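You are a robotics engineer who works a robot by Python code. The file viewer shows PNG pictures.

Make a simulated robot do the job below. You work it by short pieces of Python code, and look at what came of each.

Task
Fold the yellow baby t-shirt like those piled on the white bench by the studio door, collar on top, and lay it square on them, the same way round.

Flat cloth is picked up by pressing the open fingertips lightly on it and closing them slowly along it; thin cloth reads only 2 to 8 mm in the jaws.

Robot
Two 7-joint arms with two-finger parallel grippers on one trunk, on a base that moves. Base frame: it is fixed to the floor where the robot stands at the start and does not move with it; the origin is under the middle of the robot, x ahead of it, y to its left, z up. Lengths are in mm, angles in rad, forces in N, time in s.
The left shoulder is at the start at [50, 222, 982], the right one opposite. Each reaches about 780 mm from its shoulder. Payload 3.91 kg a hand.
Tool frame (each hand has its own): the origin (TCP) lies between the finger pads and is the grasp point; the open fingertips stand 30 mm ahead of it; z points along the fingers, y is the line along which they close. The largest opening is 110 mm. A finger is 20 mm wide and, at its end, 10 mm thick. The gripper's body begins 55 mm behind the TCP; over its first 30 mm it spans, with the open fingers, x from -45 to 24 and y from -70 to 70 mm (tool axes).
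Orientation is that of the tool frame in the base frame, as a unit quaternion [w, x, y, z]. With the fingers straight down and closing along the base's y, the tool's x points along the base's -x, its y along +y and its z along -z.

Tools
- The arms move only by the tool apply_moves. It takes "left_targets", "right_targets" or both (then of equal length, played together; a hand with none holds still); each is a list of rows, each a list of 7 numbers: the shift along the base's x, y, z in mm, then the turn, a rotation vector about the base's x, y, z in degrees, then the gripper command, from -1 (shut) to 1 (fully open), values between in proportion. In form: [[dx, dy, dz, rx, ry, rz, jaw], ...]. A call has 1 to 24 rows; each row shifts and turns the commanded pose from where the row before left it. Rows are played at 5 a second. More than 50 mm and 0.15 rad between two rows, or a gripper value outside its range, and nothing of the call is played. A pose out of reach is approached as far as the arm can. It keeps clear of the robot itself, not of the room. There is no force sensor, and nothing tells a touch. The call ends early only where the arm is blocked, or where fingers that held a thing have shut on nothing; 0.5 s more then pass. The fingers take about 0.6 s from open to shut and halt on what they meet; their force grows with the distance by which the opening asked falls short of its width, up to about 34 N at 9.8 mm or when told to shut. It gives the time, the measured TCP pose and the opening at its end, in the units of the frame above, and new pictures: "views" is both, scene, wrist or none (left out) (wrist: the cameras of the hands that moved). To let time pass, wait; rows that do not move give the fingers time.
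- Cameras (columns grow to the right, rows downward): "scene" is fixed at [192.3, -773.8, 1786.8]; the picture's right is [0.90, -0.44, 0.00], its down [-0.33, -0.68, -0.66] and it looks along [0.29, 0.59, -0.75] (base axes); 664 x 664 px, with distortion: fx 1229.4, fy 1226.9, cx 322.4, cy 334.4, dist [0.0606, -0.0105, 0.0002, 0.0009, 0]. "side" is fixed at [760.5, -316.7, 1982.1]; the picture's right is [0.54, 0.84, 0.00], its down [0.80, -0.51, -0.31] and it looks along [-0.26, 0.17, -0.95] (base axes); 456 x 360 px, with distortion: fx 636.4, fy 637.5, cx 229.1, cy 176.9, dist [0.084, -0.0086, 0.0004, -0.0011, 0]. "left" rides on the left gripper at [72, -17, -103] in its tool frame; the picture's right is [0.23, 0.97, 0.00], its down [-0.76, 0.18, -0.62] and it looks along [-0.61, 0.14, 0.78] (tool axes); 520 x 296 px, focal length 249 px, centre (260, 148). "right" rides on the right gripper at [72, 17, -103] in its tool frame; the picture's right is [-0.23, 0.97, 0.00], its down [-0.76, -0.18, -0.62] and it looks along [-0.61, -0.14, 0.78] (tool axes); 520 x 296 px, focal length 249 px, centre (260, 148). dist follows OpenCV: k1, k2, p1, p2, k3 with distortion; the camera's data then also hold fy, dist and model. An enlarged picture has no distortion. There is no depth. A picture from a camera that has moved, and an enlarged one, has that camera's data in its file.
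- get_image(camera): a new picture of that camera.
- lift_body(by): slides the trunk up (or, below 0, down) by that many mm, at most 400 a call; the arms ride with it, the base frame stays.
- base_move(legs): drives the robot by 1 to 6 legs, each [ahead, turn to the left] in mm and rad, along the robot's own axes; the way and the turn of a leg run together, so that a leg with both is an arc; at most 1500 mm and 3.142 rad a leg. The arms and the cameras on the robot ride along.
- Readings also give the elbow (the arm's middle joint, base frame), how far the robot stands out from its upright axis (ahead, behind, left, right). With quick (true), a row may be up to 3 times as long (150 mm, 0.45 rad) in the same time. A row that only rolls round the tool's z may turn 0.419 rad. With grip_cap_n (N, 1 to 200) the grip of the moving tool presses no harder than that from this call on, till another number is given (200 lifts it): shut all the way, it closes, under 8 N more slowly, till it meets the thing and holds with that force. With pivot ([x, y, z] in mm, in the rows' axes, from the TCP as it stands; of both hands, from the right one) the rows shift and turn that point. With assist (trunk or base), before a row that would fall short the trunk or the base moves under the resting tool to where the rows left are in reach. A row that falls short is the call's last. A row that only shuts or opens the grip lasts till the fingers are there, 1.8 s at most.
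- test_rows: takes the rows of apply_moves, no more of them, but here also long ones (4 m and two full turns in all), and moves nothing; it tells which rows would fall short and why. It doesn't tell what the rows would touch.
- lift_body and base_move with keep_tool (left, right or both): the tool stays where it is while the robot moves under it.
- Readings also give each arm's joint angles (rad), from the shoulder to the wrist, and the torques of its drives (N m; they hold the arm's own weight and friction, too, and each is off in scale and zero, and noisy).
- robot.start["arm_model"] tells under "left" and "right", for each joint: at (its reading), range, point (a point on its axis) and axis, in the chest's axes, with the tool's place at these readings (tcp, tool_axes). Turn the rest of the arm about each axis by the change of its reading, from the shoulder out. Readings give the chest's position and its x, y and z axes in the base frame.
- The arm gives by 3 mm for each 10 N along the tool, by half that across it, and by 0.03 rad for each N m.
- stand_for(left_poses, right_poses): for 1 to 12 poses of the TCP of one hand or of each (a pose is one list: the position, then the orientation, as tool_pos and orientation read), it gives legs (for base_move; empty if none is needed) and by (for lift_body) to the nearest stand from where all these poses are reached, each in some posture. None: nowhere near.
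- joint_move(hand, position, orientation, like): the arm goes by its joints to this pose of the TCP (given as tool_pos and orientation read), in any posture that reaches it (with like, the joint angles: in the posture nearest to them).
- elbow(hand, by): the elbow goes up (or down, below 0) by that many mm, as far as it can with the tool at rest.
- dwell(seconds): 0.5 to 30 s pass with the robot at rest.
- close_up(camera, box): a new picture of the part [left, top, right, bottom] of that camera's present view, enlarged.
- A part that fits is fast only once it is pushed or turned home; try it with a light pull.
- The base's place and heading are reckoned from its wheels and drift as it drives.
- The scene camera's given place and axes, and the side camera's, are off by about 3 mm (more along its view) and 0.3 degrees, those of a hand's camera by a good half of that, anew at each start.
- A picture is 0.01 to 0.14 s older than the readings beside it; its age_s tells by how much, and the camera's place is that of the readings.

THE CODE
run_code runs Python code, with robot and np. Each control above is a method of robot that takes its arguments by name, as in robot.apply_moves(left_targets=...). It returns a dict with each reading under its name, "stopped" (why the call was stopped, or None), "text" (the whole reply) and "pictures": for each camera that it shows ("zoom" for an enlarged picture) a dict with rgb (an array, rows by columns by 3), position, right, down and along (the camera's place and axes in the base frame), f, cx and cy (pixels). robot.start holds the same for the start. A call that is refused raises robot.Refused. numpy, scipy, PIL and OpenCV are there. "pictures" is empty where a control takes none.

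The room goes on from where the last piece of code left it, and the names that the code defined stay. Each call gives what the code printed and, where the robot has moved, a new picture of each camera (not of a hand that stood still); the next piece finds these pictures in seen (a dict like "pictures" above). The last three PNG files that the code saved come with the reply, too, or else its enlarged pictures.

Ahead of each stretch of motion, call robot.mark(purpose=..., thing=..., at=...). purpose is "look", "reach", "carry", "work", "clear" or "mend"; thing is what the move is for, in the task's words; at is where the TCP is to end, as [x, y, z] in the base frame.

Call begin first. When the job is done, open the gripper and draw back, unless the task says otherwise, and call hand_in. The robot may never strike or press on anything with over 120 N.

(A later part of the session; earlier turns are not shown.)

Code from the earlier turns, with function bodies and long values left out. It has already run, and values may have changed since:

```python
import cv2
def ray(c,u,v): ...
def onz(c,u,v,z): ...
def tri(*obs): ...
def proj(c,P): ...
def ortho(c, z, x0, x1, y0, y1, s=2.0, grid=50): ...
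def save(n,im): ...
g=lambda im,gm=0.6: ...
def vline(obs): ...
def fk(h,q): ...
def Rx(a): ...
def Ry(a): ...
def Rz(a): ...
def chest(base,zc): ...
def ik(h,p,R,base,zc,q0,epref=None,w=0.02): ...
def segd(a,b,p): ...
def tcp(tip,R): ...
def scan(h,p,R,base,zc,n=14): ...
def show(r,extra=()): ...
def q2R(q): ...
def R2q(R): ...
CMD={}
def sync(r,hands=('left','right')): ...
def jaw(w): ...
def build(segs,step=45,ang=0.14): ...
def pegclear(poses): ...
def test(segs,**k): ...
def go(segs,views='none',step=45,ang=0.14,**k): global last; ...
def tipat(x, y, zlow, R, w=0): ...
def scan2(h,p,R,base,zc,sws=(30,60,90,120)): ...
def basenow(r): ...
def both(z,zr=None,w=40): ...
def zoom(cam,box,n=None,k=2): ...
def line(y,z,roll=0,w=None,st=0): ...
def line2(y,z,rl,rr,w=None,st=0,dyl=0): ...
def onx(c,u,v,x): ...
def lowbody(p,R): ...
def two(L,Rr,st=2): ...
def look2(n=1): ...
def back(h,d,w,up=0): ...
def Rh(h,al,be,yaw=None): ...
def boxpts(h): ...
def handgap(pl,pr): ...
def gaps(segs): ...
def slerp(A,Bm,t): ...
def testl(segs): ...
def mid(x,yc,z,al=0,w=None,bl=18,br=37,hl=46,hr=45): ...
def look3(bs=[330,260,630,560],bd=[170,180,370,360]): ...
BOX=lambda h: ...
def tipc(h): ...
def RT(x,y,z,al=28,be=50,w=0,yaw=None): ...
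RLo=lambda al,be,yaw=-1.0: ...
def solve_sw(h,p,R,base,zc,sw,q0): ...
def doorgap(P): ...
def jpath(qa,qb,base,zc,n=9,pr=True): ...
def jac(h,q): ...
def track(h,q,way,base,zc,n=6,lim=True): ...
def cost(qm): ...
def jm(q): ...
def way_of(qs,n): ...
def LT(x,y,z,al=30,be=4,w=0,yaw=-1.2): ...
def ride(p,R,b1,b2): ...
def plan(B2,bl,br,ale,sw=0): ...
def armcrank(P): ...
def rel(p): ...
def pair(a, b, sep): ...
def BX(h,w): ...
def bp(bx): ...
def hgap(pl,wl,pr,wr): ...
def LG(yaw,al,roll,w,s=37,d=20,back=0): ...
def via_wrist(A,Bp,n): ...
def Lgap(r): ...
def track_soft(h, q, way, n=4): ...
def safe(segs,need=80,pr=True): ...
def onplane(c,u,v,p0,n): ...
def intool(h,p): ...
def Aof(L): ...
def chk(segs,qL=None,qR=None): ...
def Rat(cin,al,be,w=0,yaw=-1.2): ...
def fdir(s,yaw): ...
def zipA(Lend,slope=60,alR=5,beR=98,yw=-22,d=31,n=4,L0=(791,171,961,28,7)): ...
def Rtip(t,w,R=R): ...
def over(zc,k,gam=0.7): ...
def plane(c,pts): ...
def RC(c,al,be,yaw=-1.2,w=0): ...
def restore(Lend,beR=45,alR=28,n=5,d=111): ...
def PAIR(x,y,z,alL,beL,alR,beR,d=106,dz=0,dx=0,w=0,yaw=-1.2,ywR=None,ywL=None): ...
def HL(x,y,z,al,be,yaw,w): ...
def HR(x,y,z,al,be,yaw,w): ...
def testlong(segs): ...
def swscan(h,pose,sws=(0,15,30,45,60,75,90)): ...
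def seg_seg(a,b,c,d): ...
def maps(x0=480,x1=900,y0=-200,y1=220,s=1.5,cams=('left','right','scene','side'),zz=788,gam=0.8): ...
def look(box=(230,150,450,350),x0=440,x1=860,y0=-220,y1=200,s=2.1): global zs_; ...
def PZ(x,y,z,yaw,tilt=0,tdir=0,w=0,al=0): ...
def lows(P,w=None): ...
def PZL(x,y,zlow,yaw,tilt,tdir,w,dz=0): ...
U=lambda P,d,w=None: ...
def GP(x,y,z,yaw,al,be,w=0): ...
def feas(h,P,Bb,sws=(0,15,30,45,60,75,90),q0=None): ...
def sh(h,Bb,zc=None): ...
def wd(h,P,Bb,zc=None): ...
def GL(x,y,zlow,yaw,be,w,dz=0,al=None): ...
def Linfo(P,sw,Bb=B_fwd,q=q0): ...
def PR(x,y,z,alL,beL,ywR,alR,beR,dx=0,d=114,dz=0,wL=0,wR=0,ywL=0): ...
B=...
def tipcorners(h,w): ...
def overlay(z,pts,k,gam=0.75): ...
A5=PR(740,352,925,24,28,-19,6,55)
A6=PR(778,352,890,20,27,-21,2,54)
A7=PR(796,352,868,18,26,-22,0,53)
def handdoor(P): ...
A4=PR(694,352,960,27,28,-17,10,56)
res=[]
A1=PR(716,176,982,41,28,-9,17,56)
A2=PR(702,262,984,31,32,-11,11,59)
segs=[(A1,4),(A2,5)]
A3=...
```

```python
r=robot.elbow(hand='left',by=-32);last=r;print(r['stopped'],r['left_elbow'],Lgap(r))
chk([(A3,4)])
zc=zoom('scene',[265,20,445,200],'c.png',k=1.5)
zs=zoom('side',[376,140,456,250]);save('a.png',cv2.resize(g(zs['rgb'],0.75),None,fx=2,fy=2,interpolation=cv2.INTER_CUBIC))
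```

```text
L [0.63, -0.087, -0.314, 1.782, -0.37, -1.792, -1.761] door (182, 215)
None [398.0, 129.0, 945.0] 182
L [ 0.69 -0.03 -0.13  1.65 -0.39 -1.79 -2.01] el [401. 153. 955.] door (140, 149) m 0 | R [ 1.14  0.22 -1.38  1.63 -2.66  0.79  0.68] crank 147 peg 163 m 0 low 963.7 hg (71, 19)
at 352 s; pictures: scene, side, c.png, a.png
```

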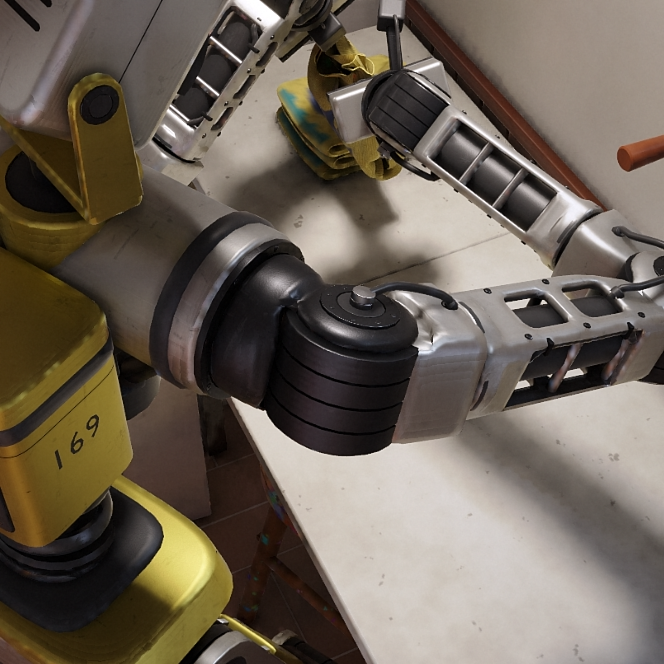

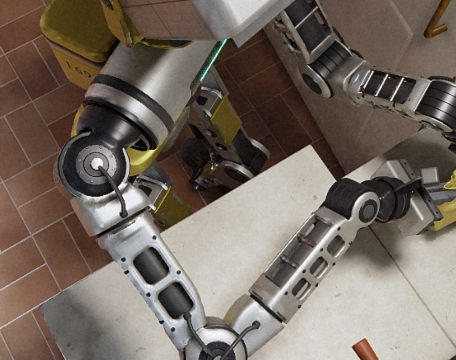

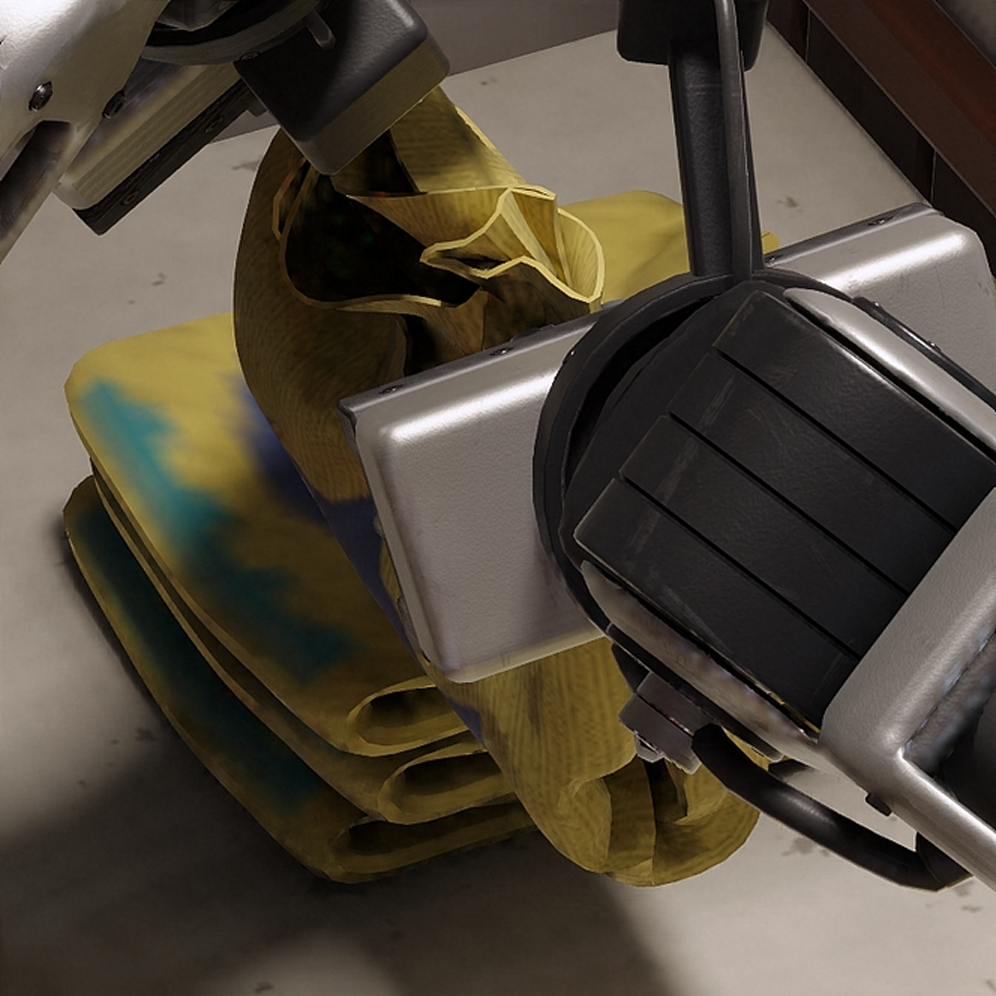

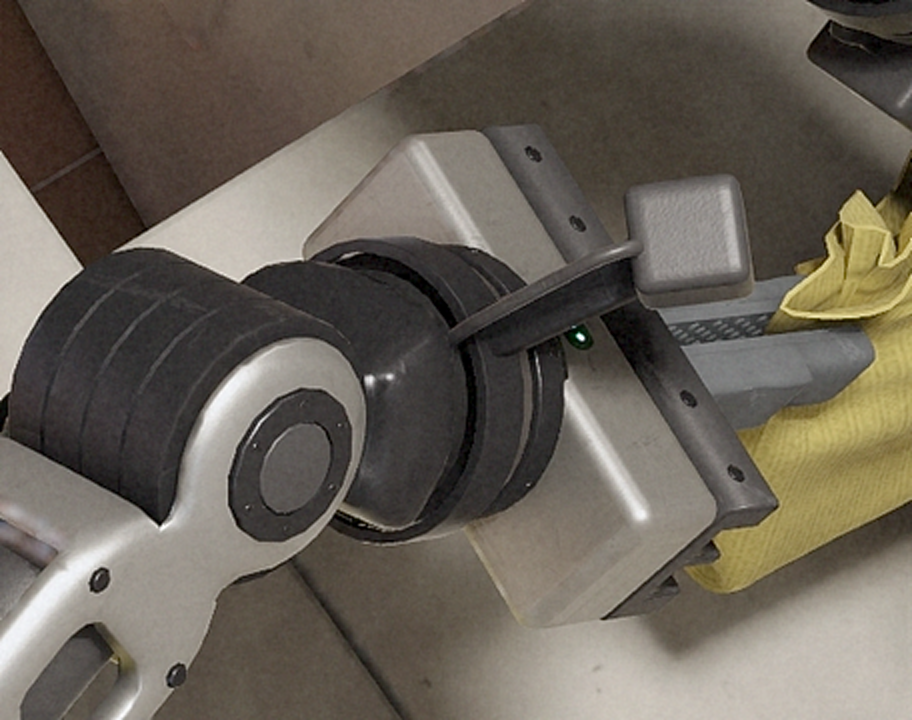

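```python
print(tri((zs,728/2,592/2),(zc,752/1.5,838/1.5)),tipc('left'),tipc('right'))
for z_ in(850,858,866): print(z_,onz(zc,650/1.5,885/1.5,z_).round(),onz(zc,555/1.5,840/1.5,z_+14).round())
```

```text
(array([739.2, 137.6, 856.6]), [1.9, 1.9]) [702. 262. 984.] [702. 148. 984.]
850 [718. 139. 850.] [699. 146. 864.]
858 [714. 131. 858.] [695. 138. 872.]
866 [709. 123. 866.] [691. 130. 880.]
at 352 s; pictures: none, as the robot has not moved
```

```python
A3=PR(672,350,977,20,34,-12,5,61)
segs=[(A3,6)]
print(handdoor(A3['left']))
if safe(segs,need=100):
    r=go(segs,views='wrist');print(Lgap(r))
    zc=zoom('scene',[245,10,425,190],'c.png',k=1.5)
    pl=r['pictures']['left'];pr=r['pictures']['right']
    save('b.png',cv2.resize(np.vstack([g(pr['rgb'],0.7),g(pl['rgb'],0.6)]),None,fx=1.7,fy=1.7,interpolation=cv2.INTER_CUBIC))
```

```text
(44, array([ 577.,  339., 1135.]))
door [(145, 146)] j6 [-1.79] miss 0 every row is in reach peg {'left': 287, 'right': 122}
t 354.4 stopped None
  left [663.7, 332.5, 1000.8] err [ 0.2 -0.7  0.4] rot [-0.  -0.2  0. ] w 6.8 elbow [394.0, 182.0, 962.0] tq [8.0, -0.18, 0.52, 3.37, -0.27, 0.47, -0.06]
  right [664.9, 209.7, 991.8] err [-0.4 -0.9  0.3] rot [-0.1 -0.3  0. ] w 4.8 elbow [685.0, -232.0, 1058.0] tq [13.32, -1.57, 7.03, 2.64, -0.5, -0.62, 0.1]
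  L [0.723, 0.068, -0.218, 1.658, -0.272, -1.843, -1.927] door (121, 141)
121
at 355 s; pictures: scene, right, left, side, c.png, b.png
```

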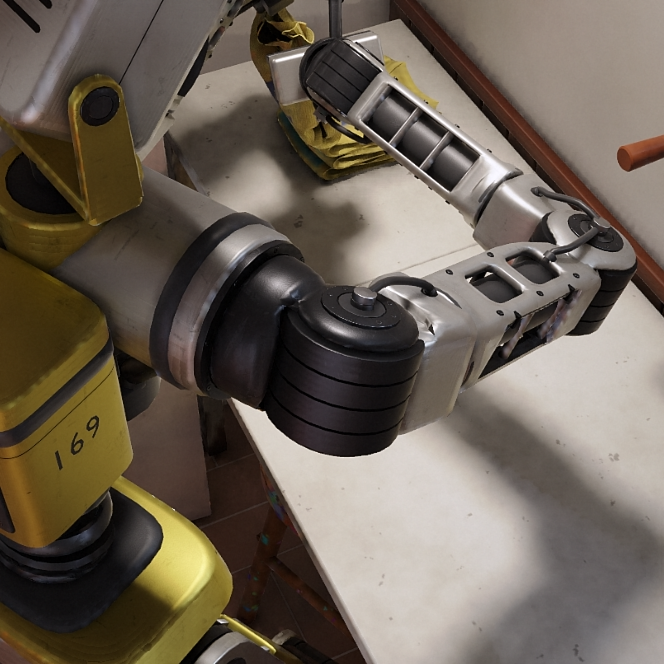

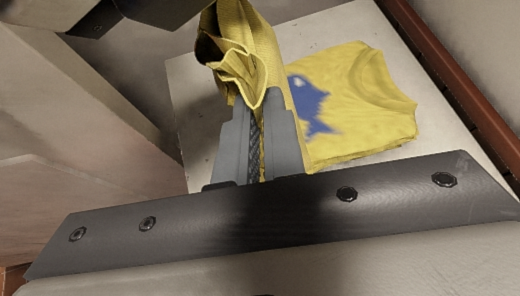

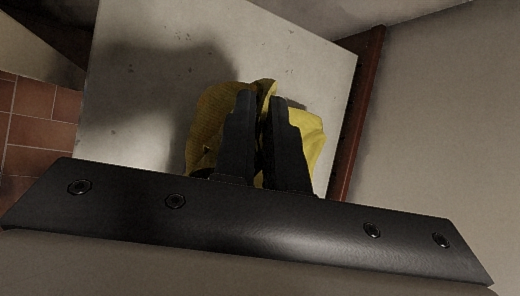

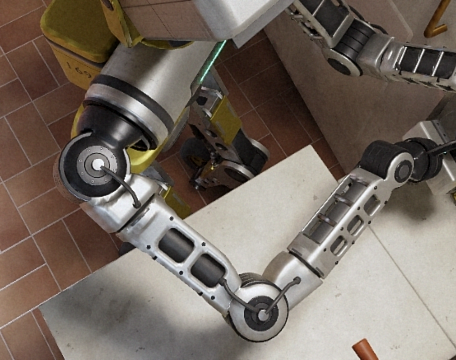

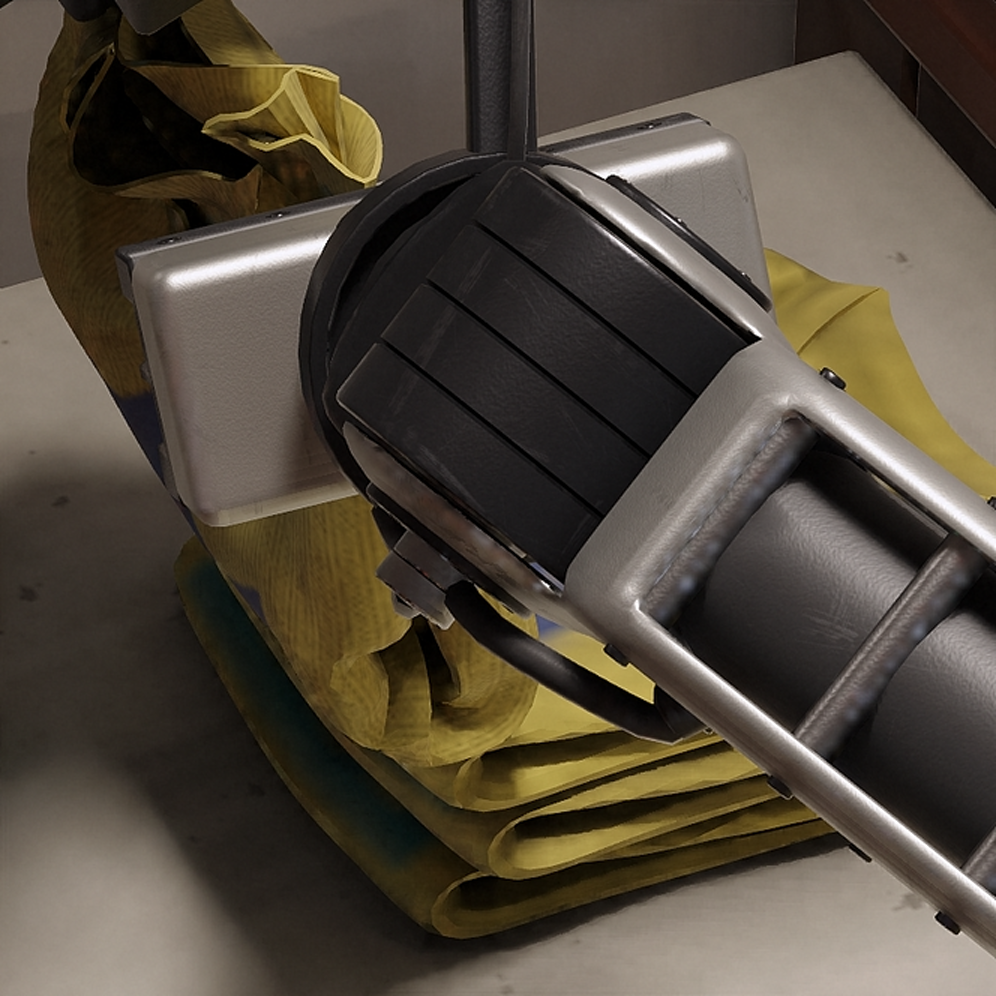

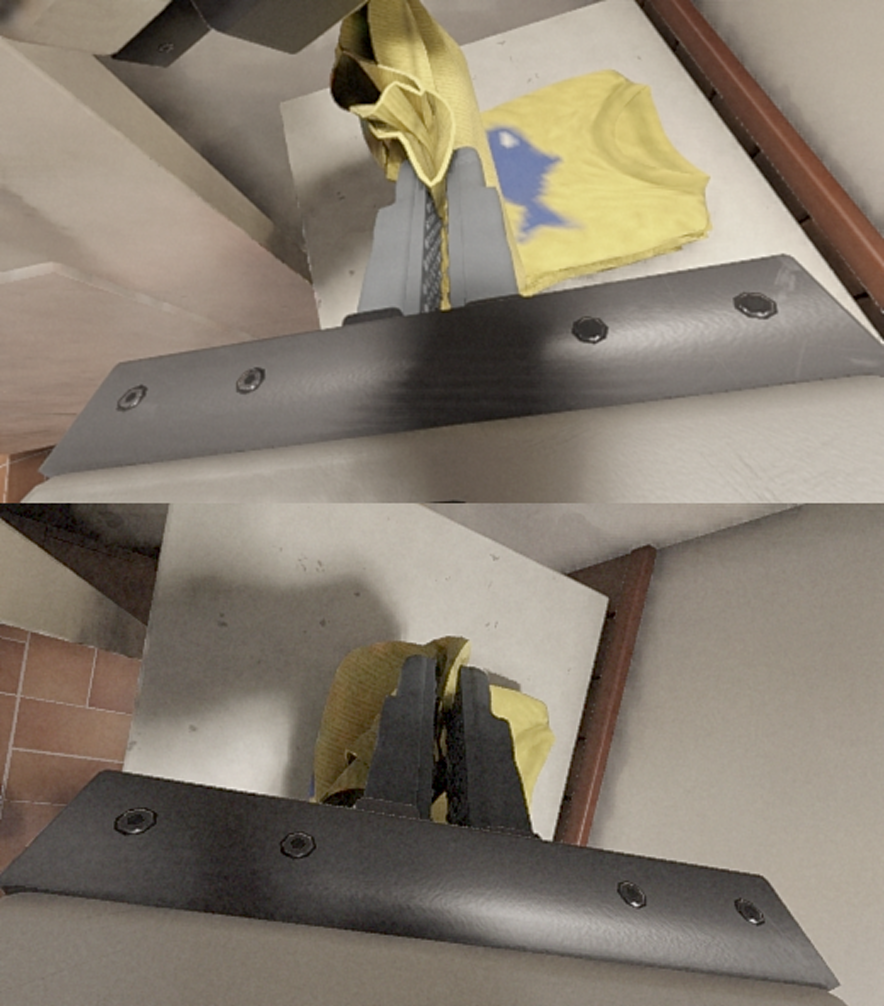

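```python
print([onz(zc,435/1.5,765/1.5,z_).round() for z_ in(845,850,855)])
S1=PR(678,351,963,20,33,-13,5,60);S2=PR(712,351,935,20,31,-16,3,58);S3=PR(752,351,900,19,28,-19,1,56);S4=PR(786,351,873,17,26,-22,0,54)
segs=[(S1,3),(S2,5),(S3,5),(S4,5)]
chk(segs);print([handdoor(s['left'])[0] for s,_ in segs])
if safe(segs,need=100):
    r=go(segs,views='wrist');print(Lgap(r))
    zc=zoom('scene',[255,20,455,200],'c.png',k=1.5)
    pl=r['pictures']['left'];pr=r['pictures']['right']
    save('b.png',cv2.resize(np.vstack([g(pr['rgb'],0.7),g(pl['rgb'],0.6)]),None,fx=1.7,fy=1.7,interpolation=cv2.INTER_CUBIC))
    save('a.png',np.hstack([g(ortho(pl,855,660,880,290,410,s=4,grid=20),0.6),g(ortho(pr,855,660,880,190,320,s=4,grid=20),0.7)]))
```

```text
[array([685., 223., 845.]), array([683., 218., 850.]), array([680., 212., 855.])]
L [ 0.71  0.07 -0.21  1.62 -0.26 -1.8  -1.92] el [392. 180. 960.] door (120, 138) m 0 | R [ 1.15  0.19 -1.39  1.59 -2.65  0.8   0.69] crank 147 peg 167 m 0 low 960.3 hg (72, 20)
L [ 0.75  0.03 -0.21  1.43 -0.25 -1.68 -1.87] el [405. 174. 968.] door (127, 142) m 0 | R [ 1.13  0.19 -1.39  1.46 -2.61  0.74  0.66] crank 141 peg 151 m 0 low 938.2 hg (73, 22)
L [ 0.84 -0.02 -0.21  1.15 -0.23 -1.53 -1.83] el [427. 170. 989.] door (134, 146) m 0 | R [ 1.12  0.16 -1.41  1.28 -2.53  0.63  0.61] crank 133 peg 137 m 0 low 909.0 hg (76, 28)
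L [ 0.99 -0.07 -0.21  0.78 -0.22 -1.36 -1.79] el [ 455.  169. 1026.] door (143, 153) m 0 | R [ 1.13  0.12 -1.43  1.09 -2.43  0.56  0.53] crank 129 peg 134 m 0 low 886.6 hg (77, 30)
[49, 81, 115, 149]
door [(120, 138), (127, 142), (134, 146), (143, 153)] j6 [-1.8, -1.68, -1.53, -1.36] miss 0 every row is in reach peg {'left': 307, 'right': 134}
t 359.9 stopped None
  left [778.1, 337.9, 899.7] err [-0.   0.1  0.9] rot [ 0.1 -0.2  0.1] w 6.8 elbow [455.0, 168.0, 1026.0] tq [10.07, -0.7, 0.12, 5.37, -0.25, 0.43, 0.0]
  right [777.2, 214.3, 891.2] err [ 0.3 -0.2  0.6] rot [-0.  -0.3  0.2] w 4.8 elbow [672.0, -209.0, 1050.0] tq [15.95, -1.22, 5.55, 2.21, -0.17, -0.72, 0.09]
  L [0.99, -0.068, -0.206, 0.784, -0.223, -1.363, -1.792] door (143, 154)
143
at 361 s; pictures: scene, right, left, side, c.png, b.png, a.png
```

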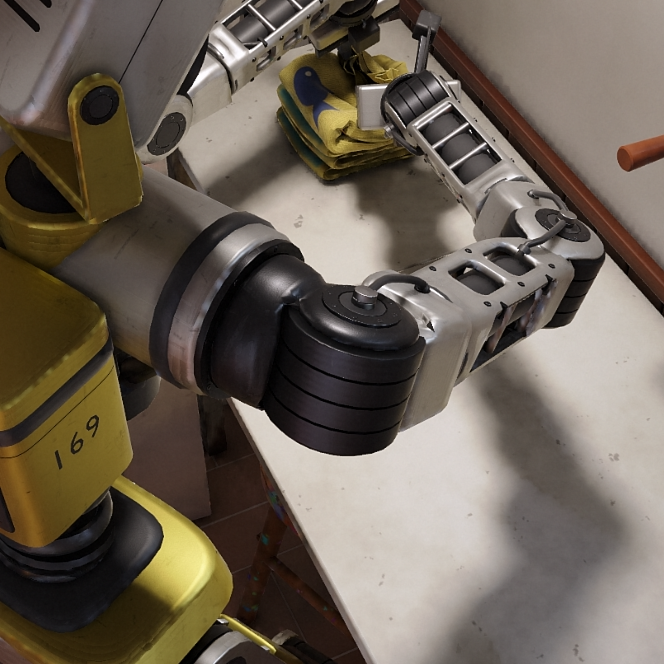

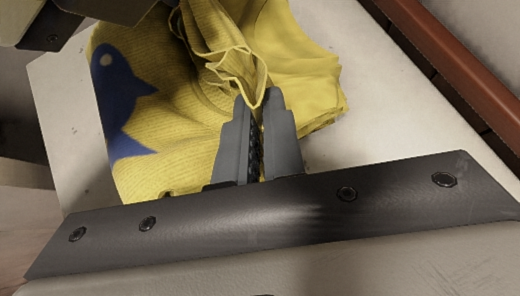

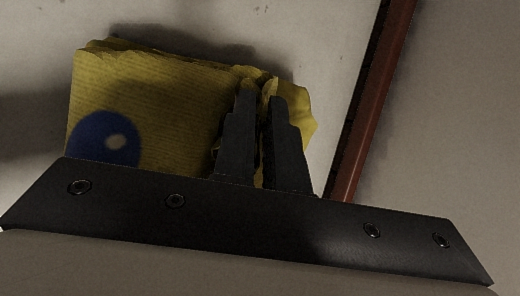

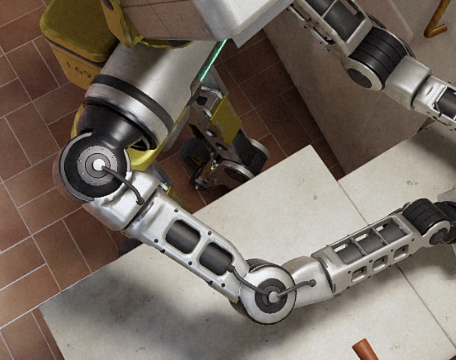

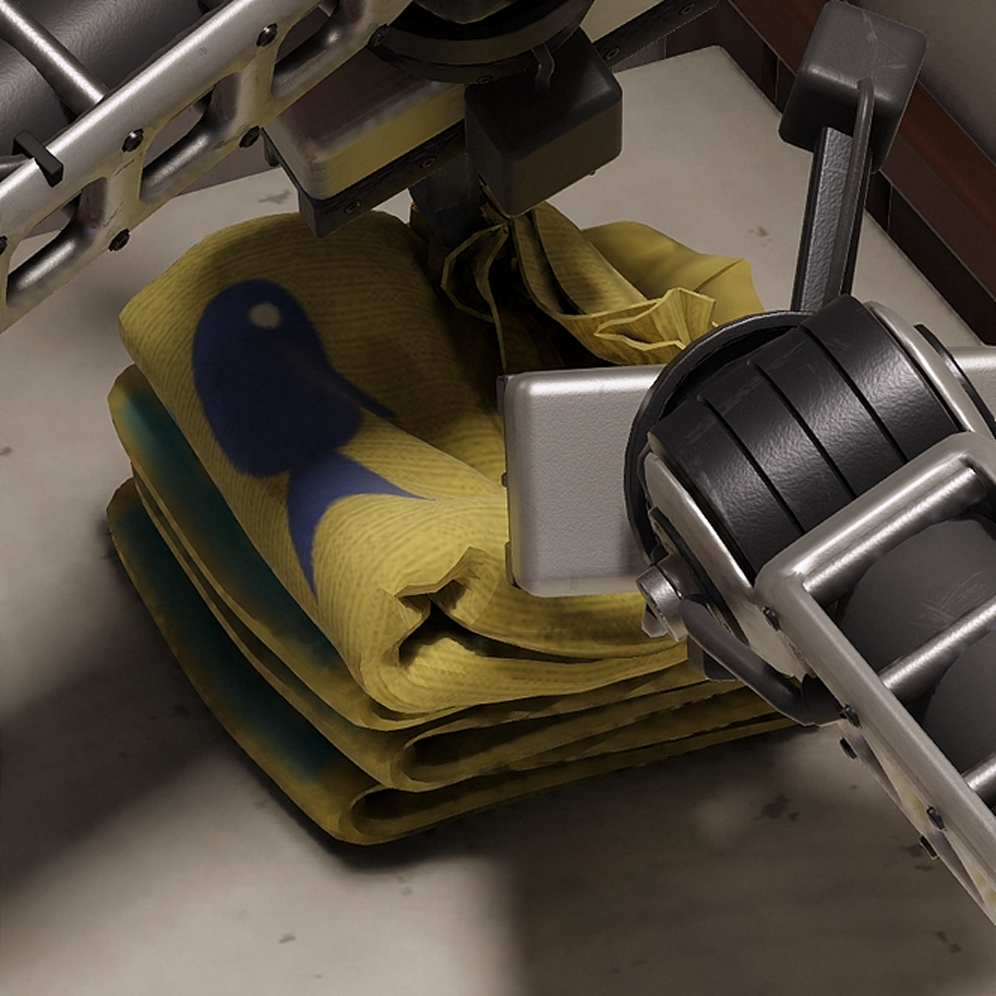

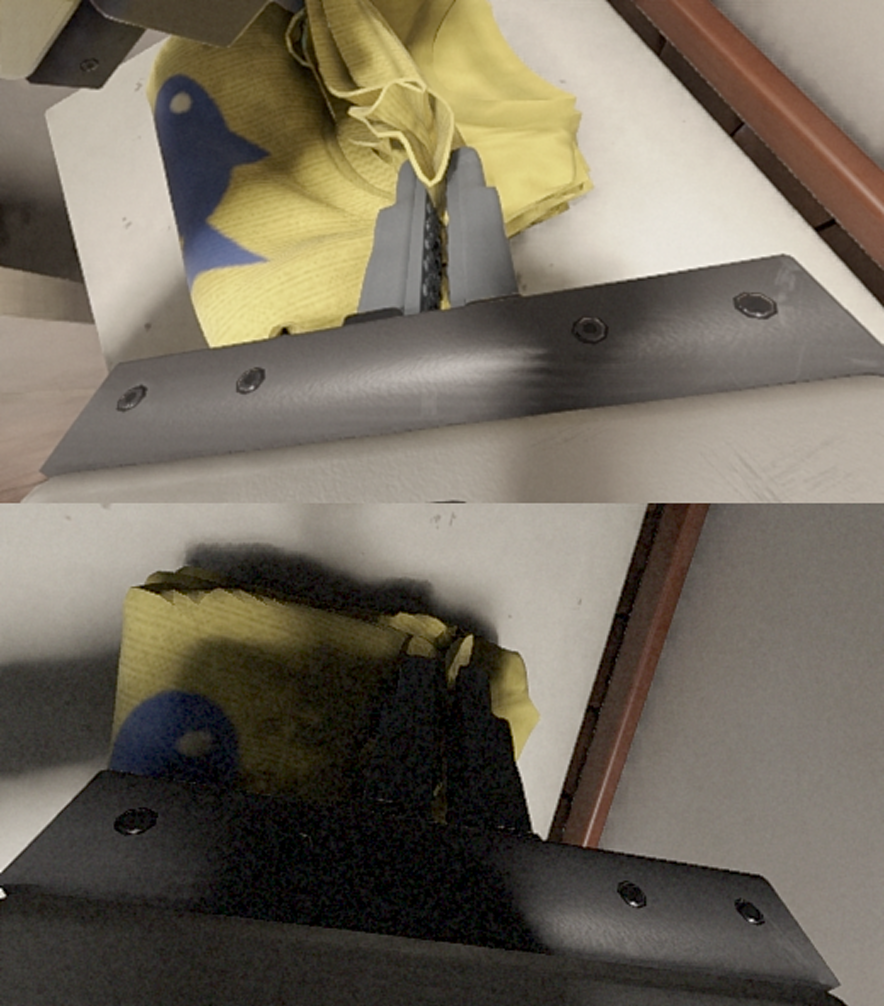

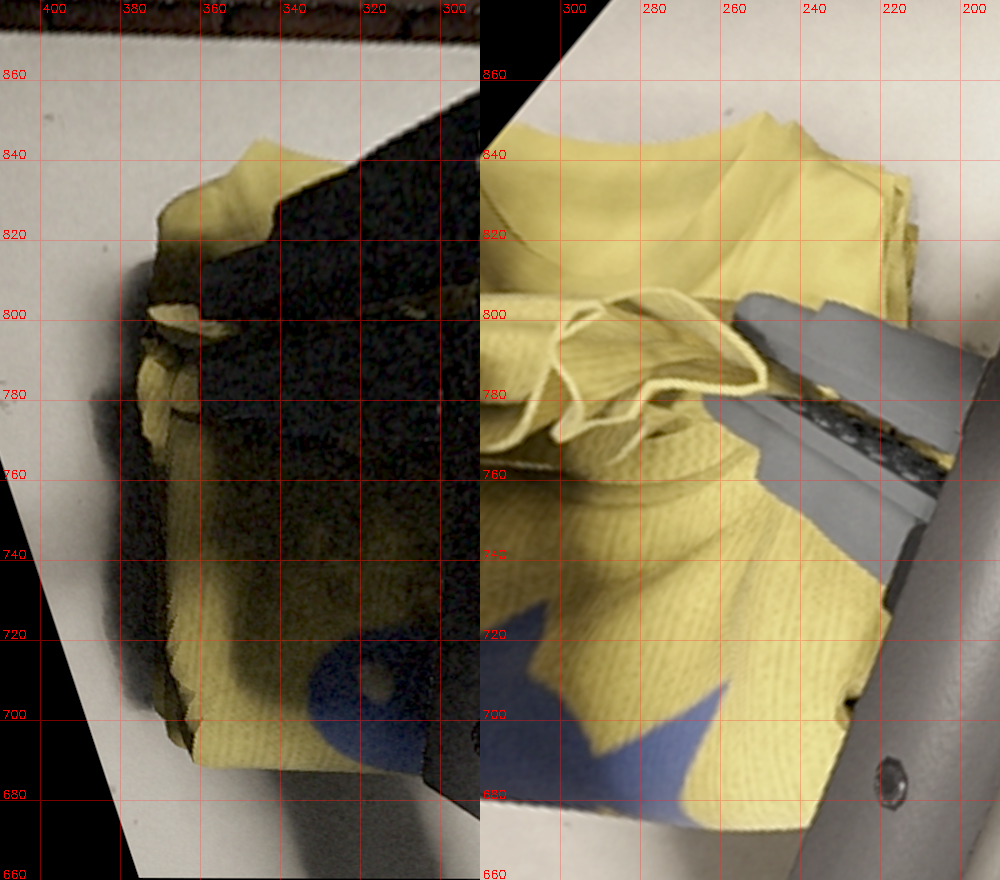

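```python
S5=PR(799,352,864,20,25,-22,0,53,dx=2)
print(lows(S5['left'],7),lows(S5['right'],5))
segs=[(S5,5)]
chk(segs)
if safe(segs,need=100):
    r=go(segs,views='wrist');print(Lgap(r))
    zc=zoom('scene',[255,20,455,200],'c.png',k=1.5)
    pl=r['pictures']['left'];pr=r['pictures']['right']
    zl=zoom('left',[50,10,350,180]);zr=zoom('right',[60,0,400,200])
    save('b.png',cv2.resize(np.vstack([g(zr['rgb'],0.7),g(zl['rgb'],0.5)]),None,fx=1.7,fy=1.7,interpolation=cv2.INTER_CUBIC))
    save('a.png',np.hstack([g(ortho(pl,855,660,880,290,410,s=4,grid=20),0.6),g(ortho(pr,855,660,880,190,320,s=4,grid=20),0.7)]))
```

```text
[[789.5, 343.8, 856.5], [803.6, 343.8, 861.6]] [[796.7, 233.9, 856.8], [801.3, 232.0, 856.8]]
L [ 1.   -0.07 -0.19  0.71 -0.2  -1.27 -1.78] el [ 457.  169. 1030.] door (143, 152) m 0 | R [ 1.16  0.09 -1.47  0.99 -2.31  0.51  0.45] crank 126 peg 132 m 0 low 879.2 hg (78, 32)
door [(143, 152)] j6 [-1.27] miss 0 every row is in reach peg {'left': 307, 'right': 132}
t 365.8 stopped None
  left [790.2, 339.0, 890.4] err [ 0.5 -0.3  0.9] rot [-0.1  0.   0.2] w 6.8 elbow [458.0, 169.0, 1032.0] tq [10.5, -0.98, -0.08, 4.73, -0.21, 0.44, -0.05]
  right [791.9, 215.5, 882.5] err [-0.1 -0.3  0.4] rot [ 0.2 -0.4  0. ] w 4.8 elbow [670.0, -201.0, 1053.0] tq [16.09, -1.85, 5.24, 1.63, -0.13, -0.71, 0.0]
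  L [1.011, -0.073, -0.192, 0.703, -0.204, -1.267, -1.773] door (143, 152)
143
at 366 s; pictures: scene, right, left, side, c.png, b.png, a.png
```

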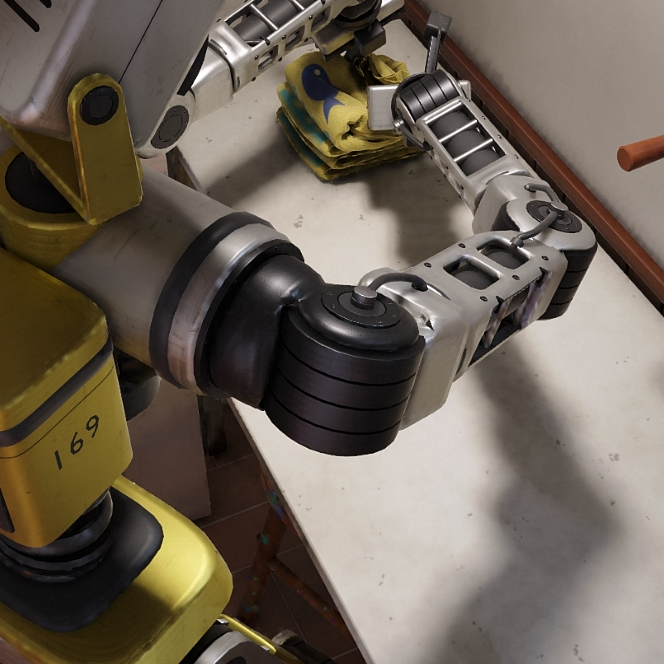

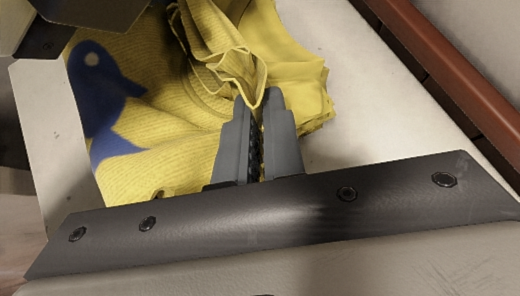

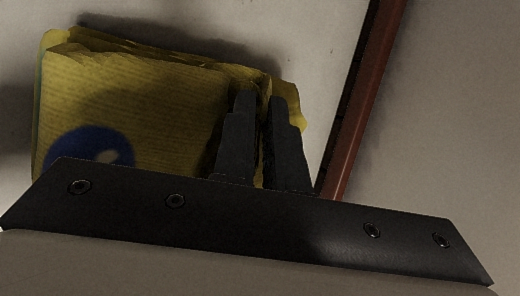

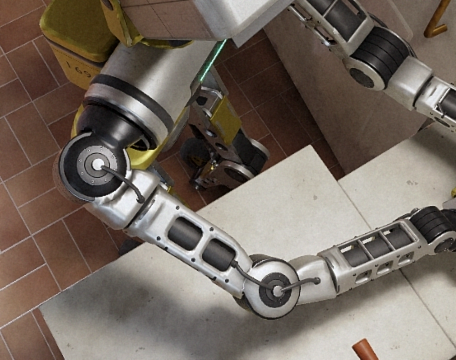

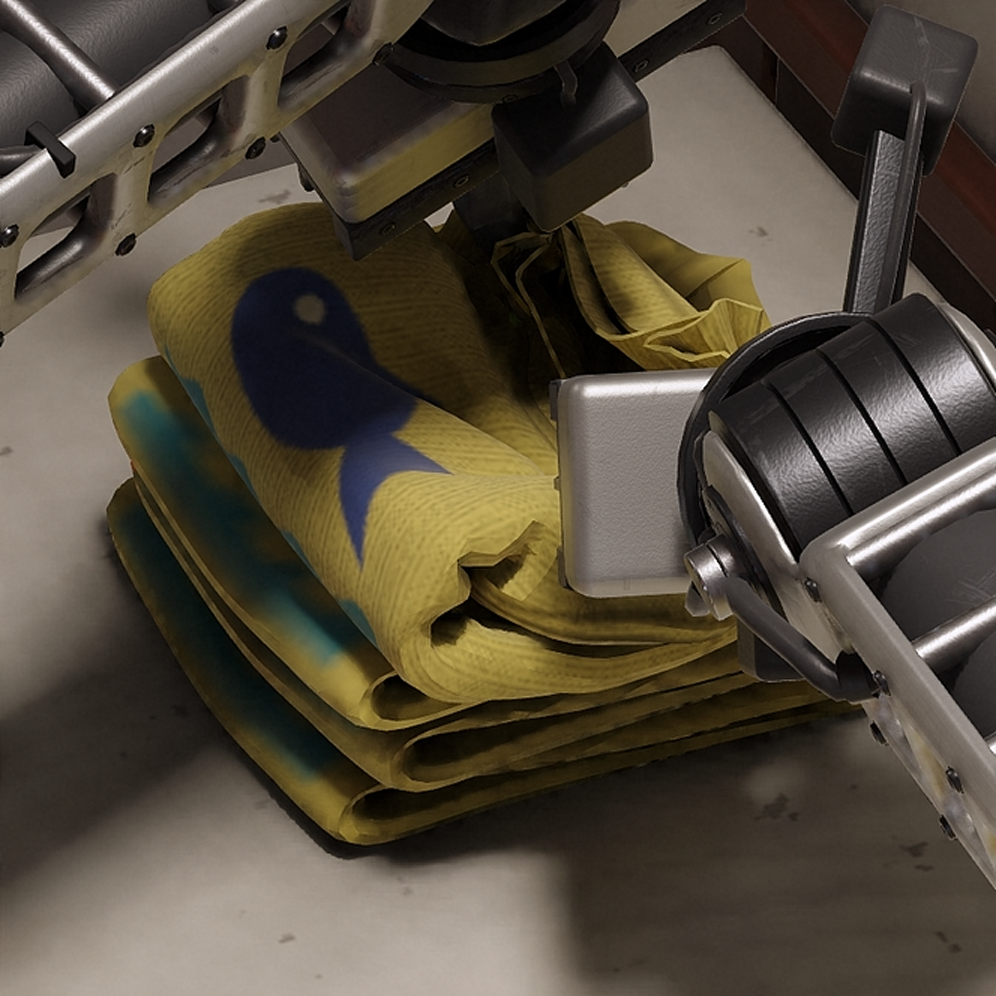

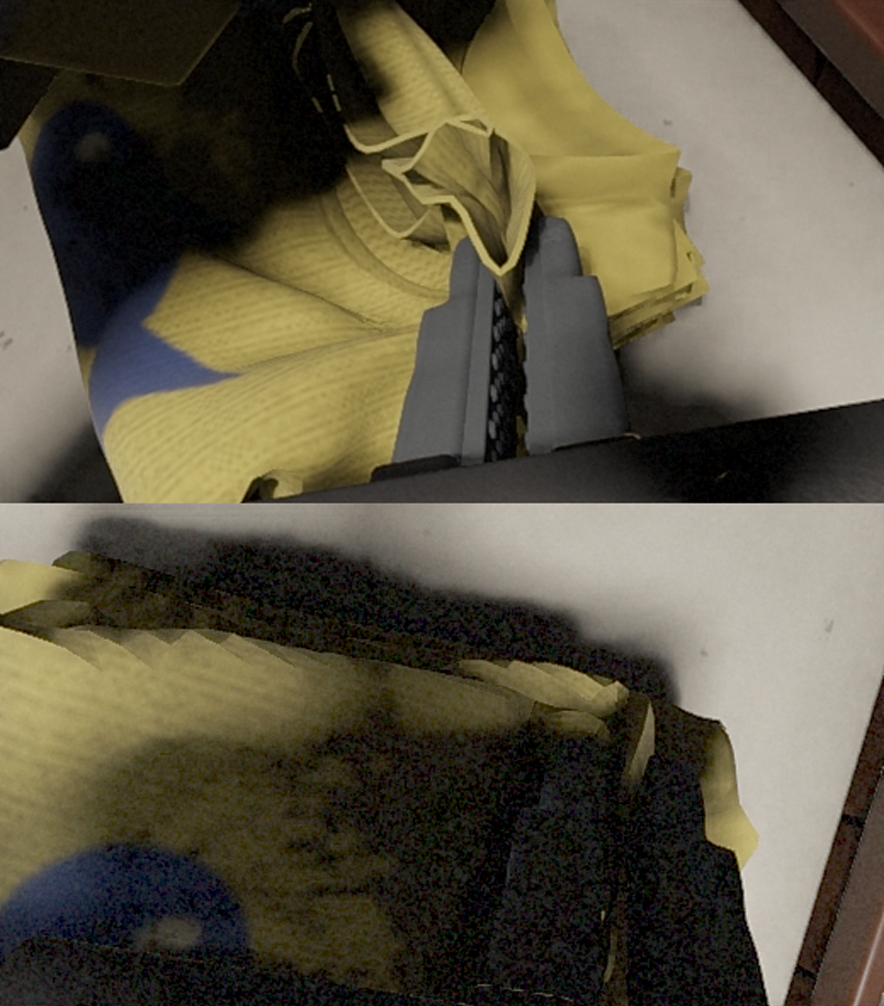

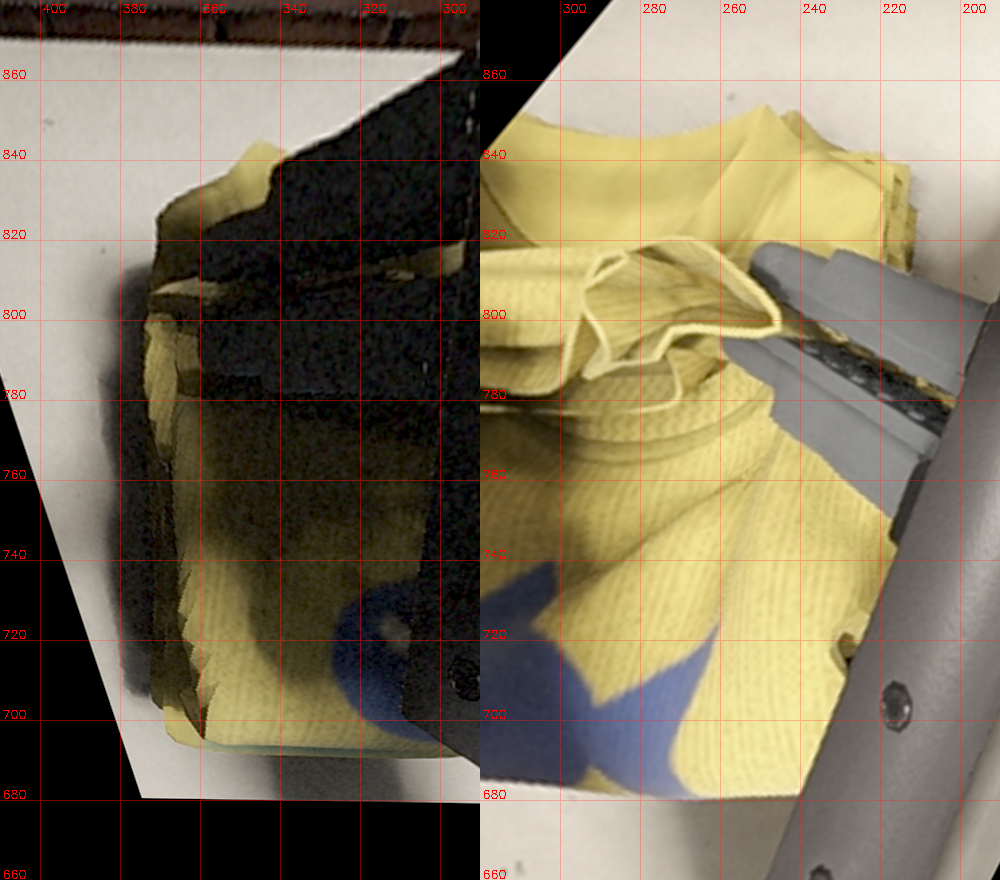

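```python
robot.mark(purpose='clear',thing='folded yellow t-shirt on the pile',at=[800,330,945])
O1={'left':GP(806,352,866,0,22,25,22),'right':GP(808,235,863,-22,1,53,22)}
O2={'left':GP(832,350,866,0,29,24,24),'right':GP(834,234,860,-22,5,53,24)}
O3={'left':GP(858,348,866,0,36,23,24),'right':GP(860,234,858,-22,10,53,24)}
O4={'left':GP(856,346,900,0,37,23,24),'right':GP(858,228,892,-22,10,53,24)}
O5={'left':GP(826,345,945,0,32,22,30),'right':GP(826,200,935,-22,8,50,30)}
segs=[(O1,4),(O2,4),(O3,4),(O4,3),(O5,4)]
chk(segs);print([lows(s['left'])[0] for s,_ in segs],[lows(s['right']) for s,_ in segs[:3]]);ok=safe(segs,need=100)
```

```text
L [ 1.01 -0.07 -0.19  0.71 -0.2  -1.23 -1.76] el [ 458.  168. 1031.] door (144, 153) m 0 | R [ 1.16  0.09 -1.47  0.97 -2.3   0.5   0.43] crank 123 peg 128 m 0 low 877.0 hg (78, 36)
L [ 1.03 -0.08 -0.17  0.64 -0.18 -1.08 -1.72] el [ 461.  167. 1036.] door (146, 154) m 0 | R [ 1.18  0.05 -1.5   0.85 -2.25  0.46  0.32] crank 121 peg 124 m 0 low 869.0 hg (78, 36)
L [ 1.06 -0.1  -0.15  0.52 -0.16 -0.89 -1.68] el [ 467.  166. 1046.] door (148, 155) m 0 | R [ 1.2  -0.   -1.53  0.7  -2.19  0.41  0.2 ] crank 124 peg 123 m 0 low 860.7 hg (78, 34)
L [ 1.03 -0.09 -0.15  0.7  -0.15 -1.01 -1.71] el [ 462.  166. 1037.] door (147, 154) m 0 | R [ 1.25  0.08 -1.51  0.87 -2.25  0.5   0.3 ] crank 108 peg 105 m 0 low 894.7 hg (81, 39)
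L [ 1.01 -0.07 -0.14  0.93 -0.12 -1.31 -1.8 ] el [ 458.  171. 1032.] door (140, 147) m 0 | R [ 1.31  0.23 -1.49  1.23 -2.3   0.73  0.46] crank 102 peg 90 m 0 low 945.1 hg (106, 61)
[[789.8, 343.8, 855.4], [816.3, 341.8, 853.1], [843.9, 339.7, 851.4], [842.1, 337.7, 885.2], [808.3, 336.7, 930.0]] [[[788.5, 237.0, 855.5], [816.3, 225.8, 856.0]], [[814.1, 236.2, 851.1], [843.6, 224.3, 853.9]], [[840.9, 235.9, 847.4], [870.1, 224.1, 853.0]]]
door [(144, 153), (146, 154), (148, 155), (147, 154), (140, 147)] j6 [-1.23, -1.08, -0.89, -1.01, -1.31] miss 0 every row is in reach peg {'left': 310, 'right': 90}
at 366 s; pictures: scene, side
```

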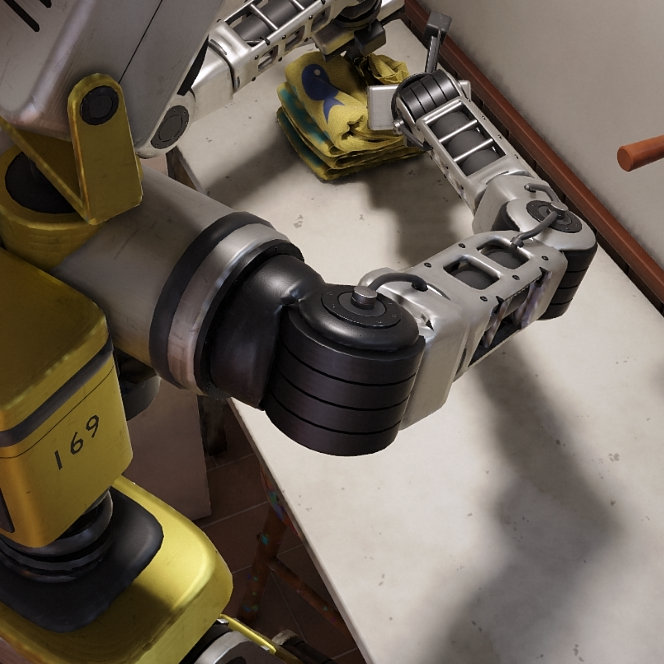

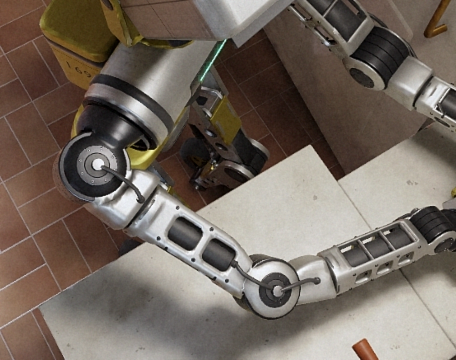

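```python
def shots(box=[255,20,455,200]):
    global zc,pl,pr
    zc=zoom('scene',box);save('c.png',cv2.resize(g(zc['rgb'],0.75),None,fx=1.5,fy=1.5,interpolation=cv2.INTER_CUBIC))
    pl=robot.get_image(camera='left')['pictures']['left'];pr=robot.get_image(camera='right')['pictures']['right']
    save('b.png',cv2.resize(np.vstack([g(pr['rgb'],0.7),g(pl['rgb'],0.5)]),None,fx=1.8,fy=1.8,interpolation=cv2.INTER_CUBIC))
Oh={'left':GP(820,351,867,0,26,24.5,24),'right':GP(822,234,862,-22,3,53,24)}
r=go([(O1,4),(Oh,3)]);shots()
```

```text
t 368.1 stopped None
  left [808.1, 338.7, 892.3] err [0.1 0.1 0.8] rot [ 0.   0.1 -0.2] w 22.2 elbow [459.0, 168.0, 1033.0] tq [10.02, -0.39, -0.02, 5.14, -0.13, 0.37, -0.09]
  right [812.3, 211.5, 880.0] err [ 0.2 -0.6 -0. ] rot [0.  0.1 0.1] w 22.0 elbow [670.0, -197.0, 1058.0] tq [16.65, -2.18, 5.23, 1.52, -0.11, -0.75, -0.01]
at 370 s; pictures: scene, right, left, side, c.png, b.png
```

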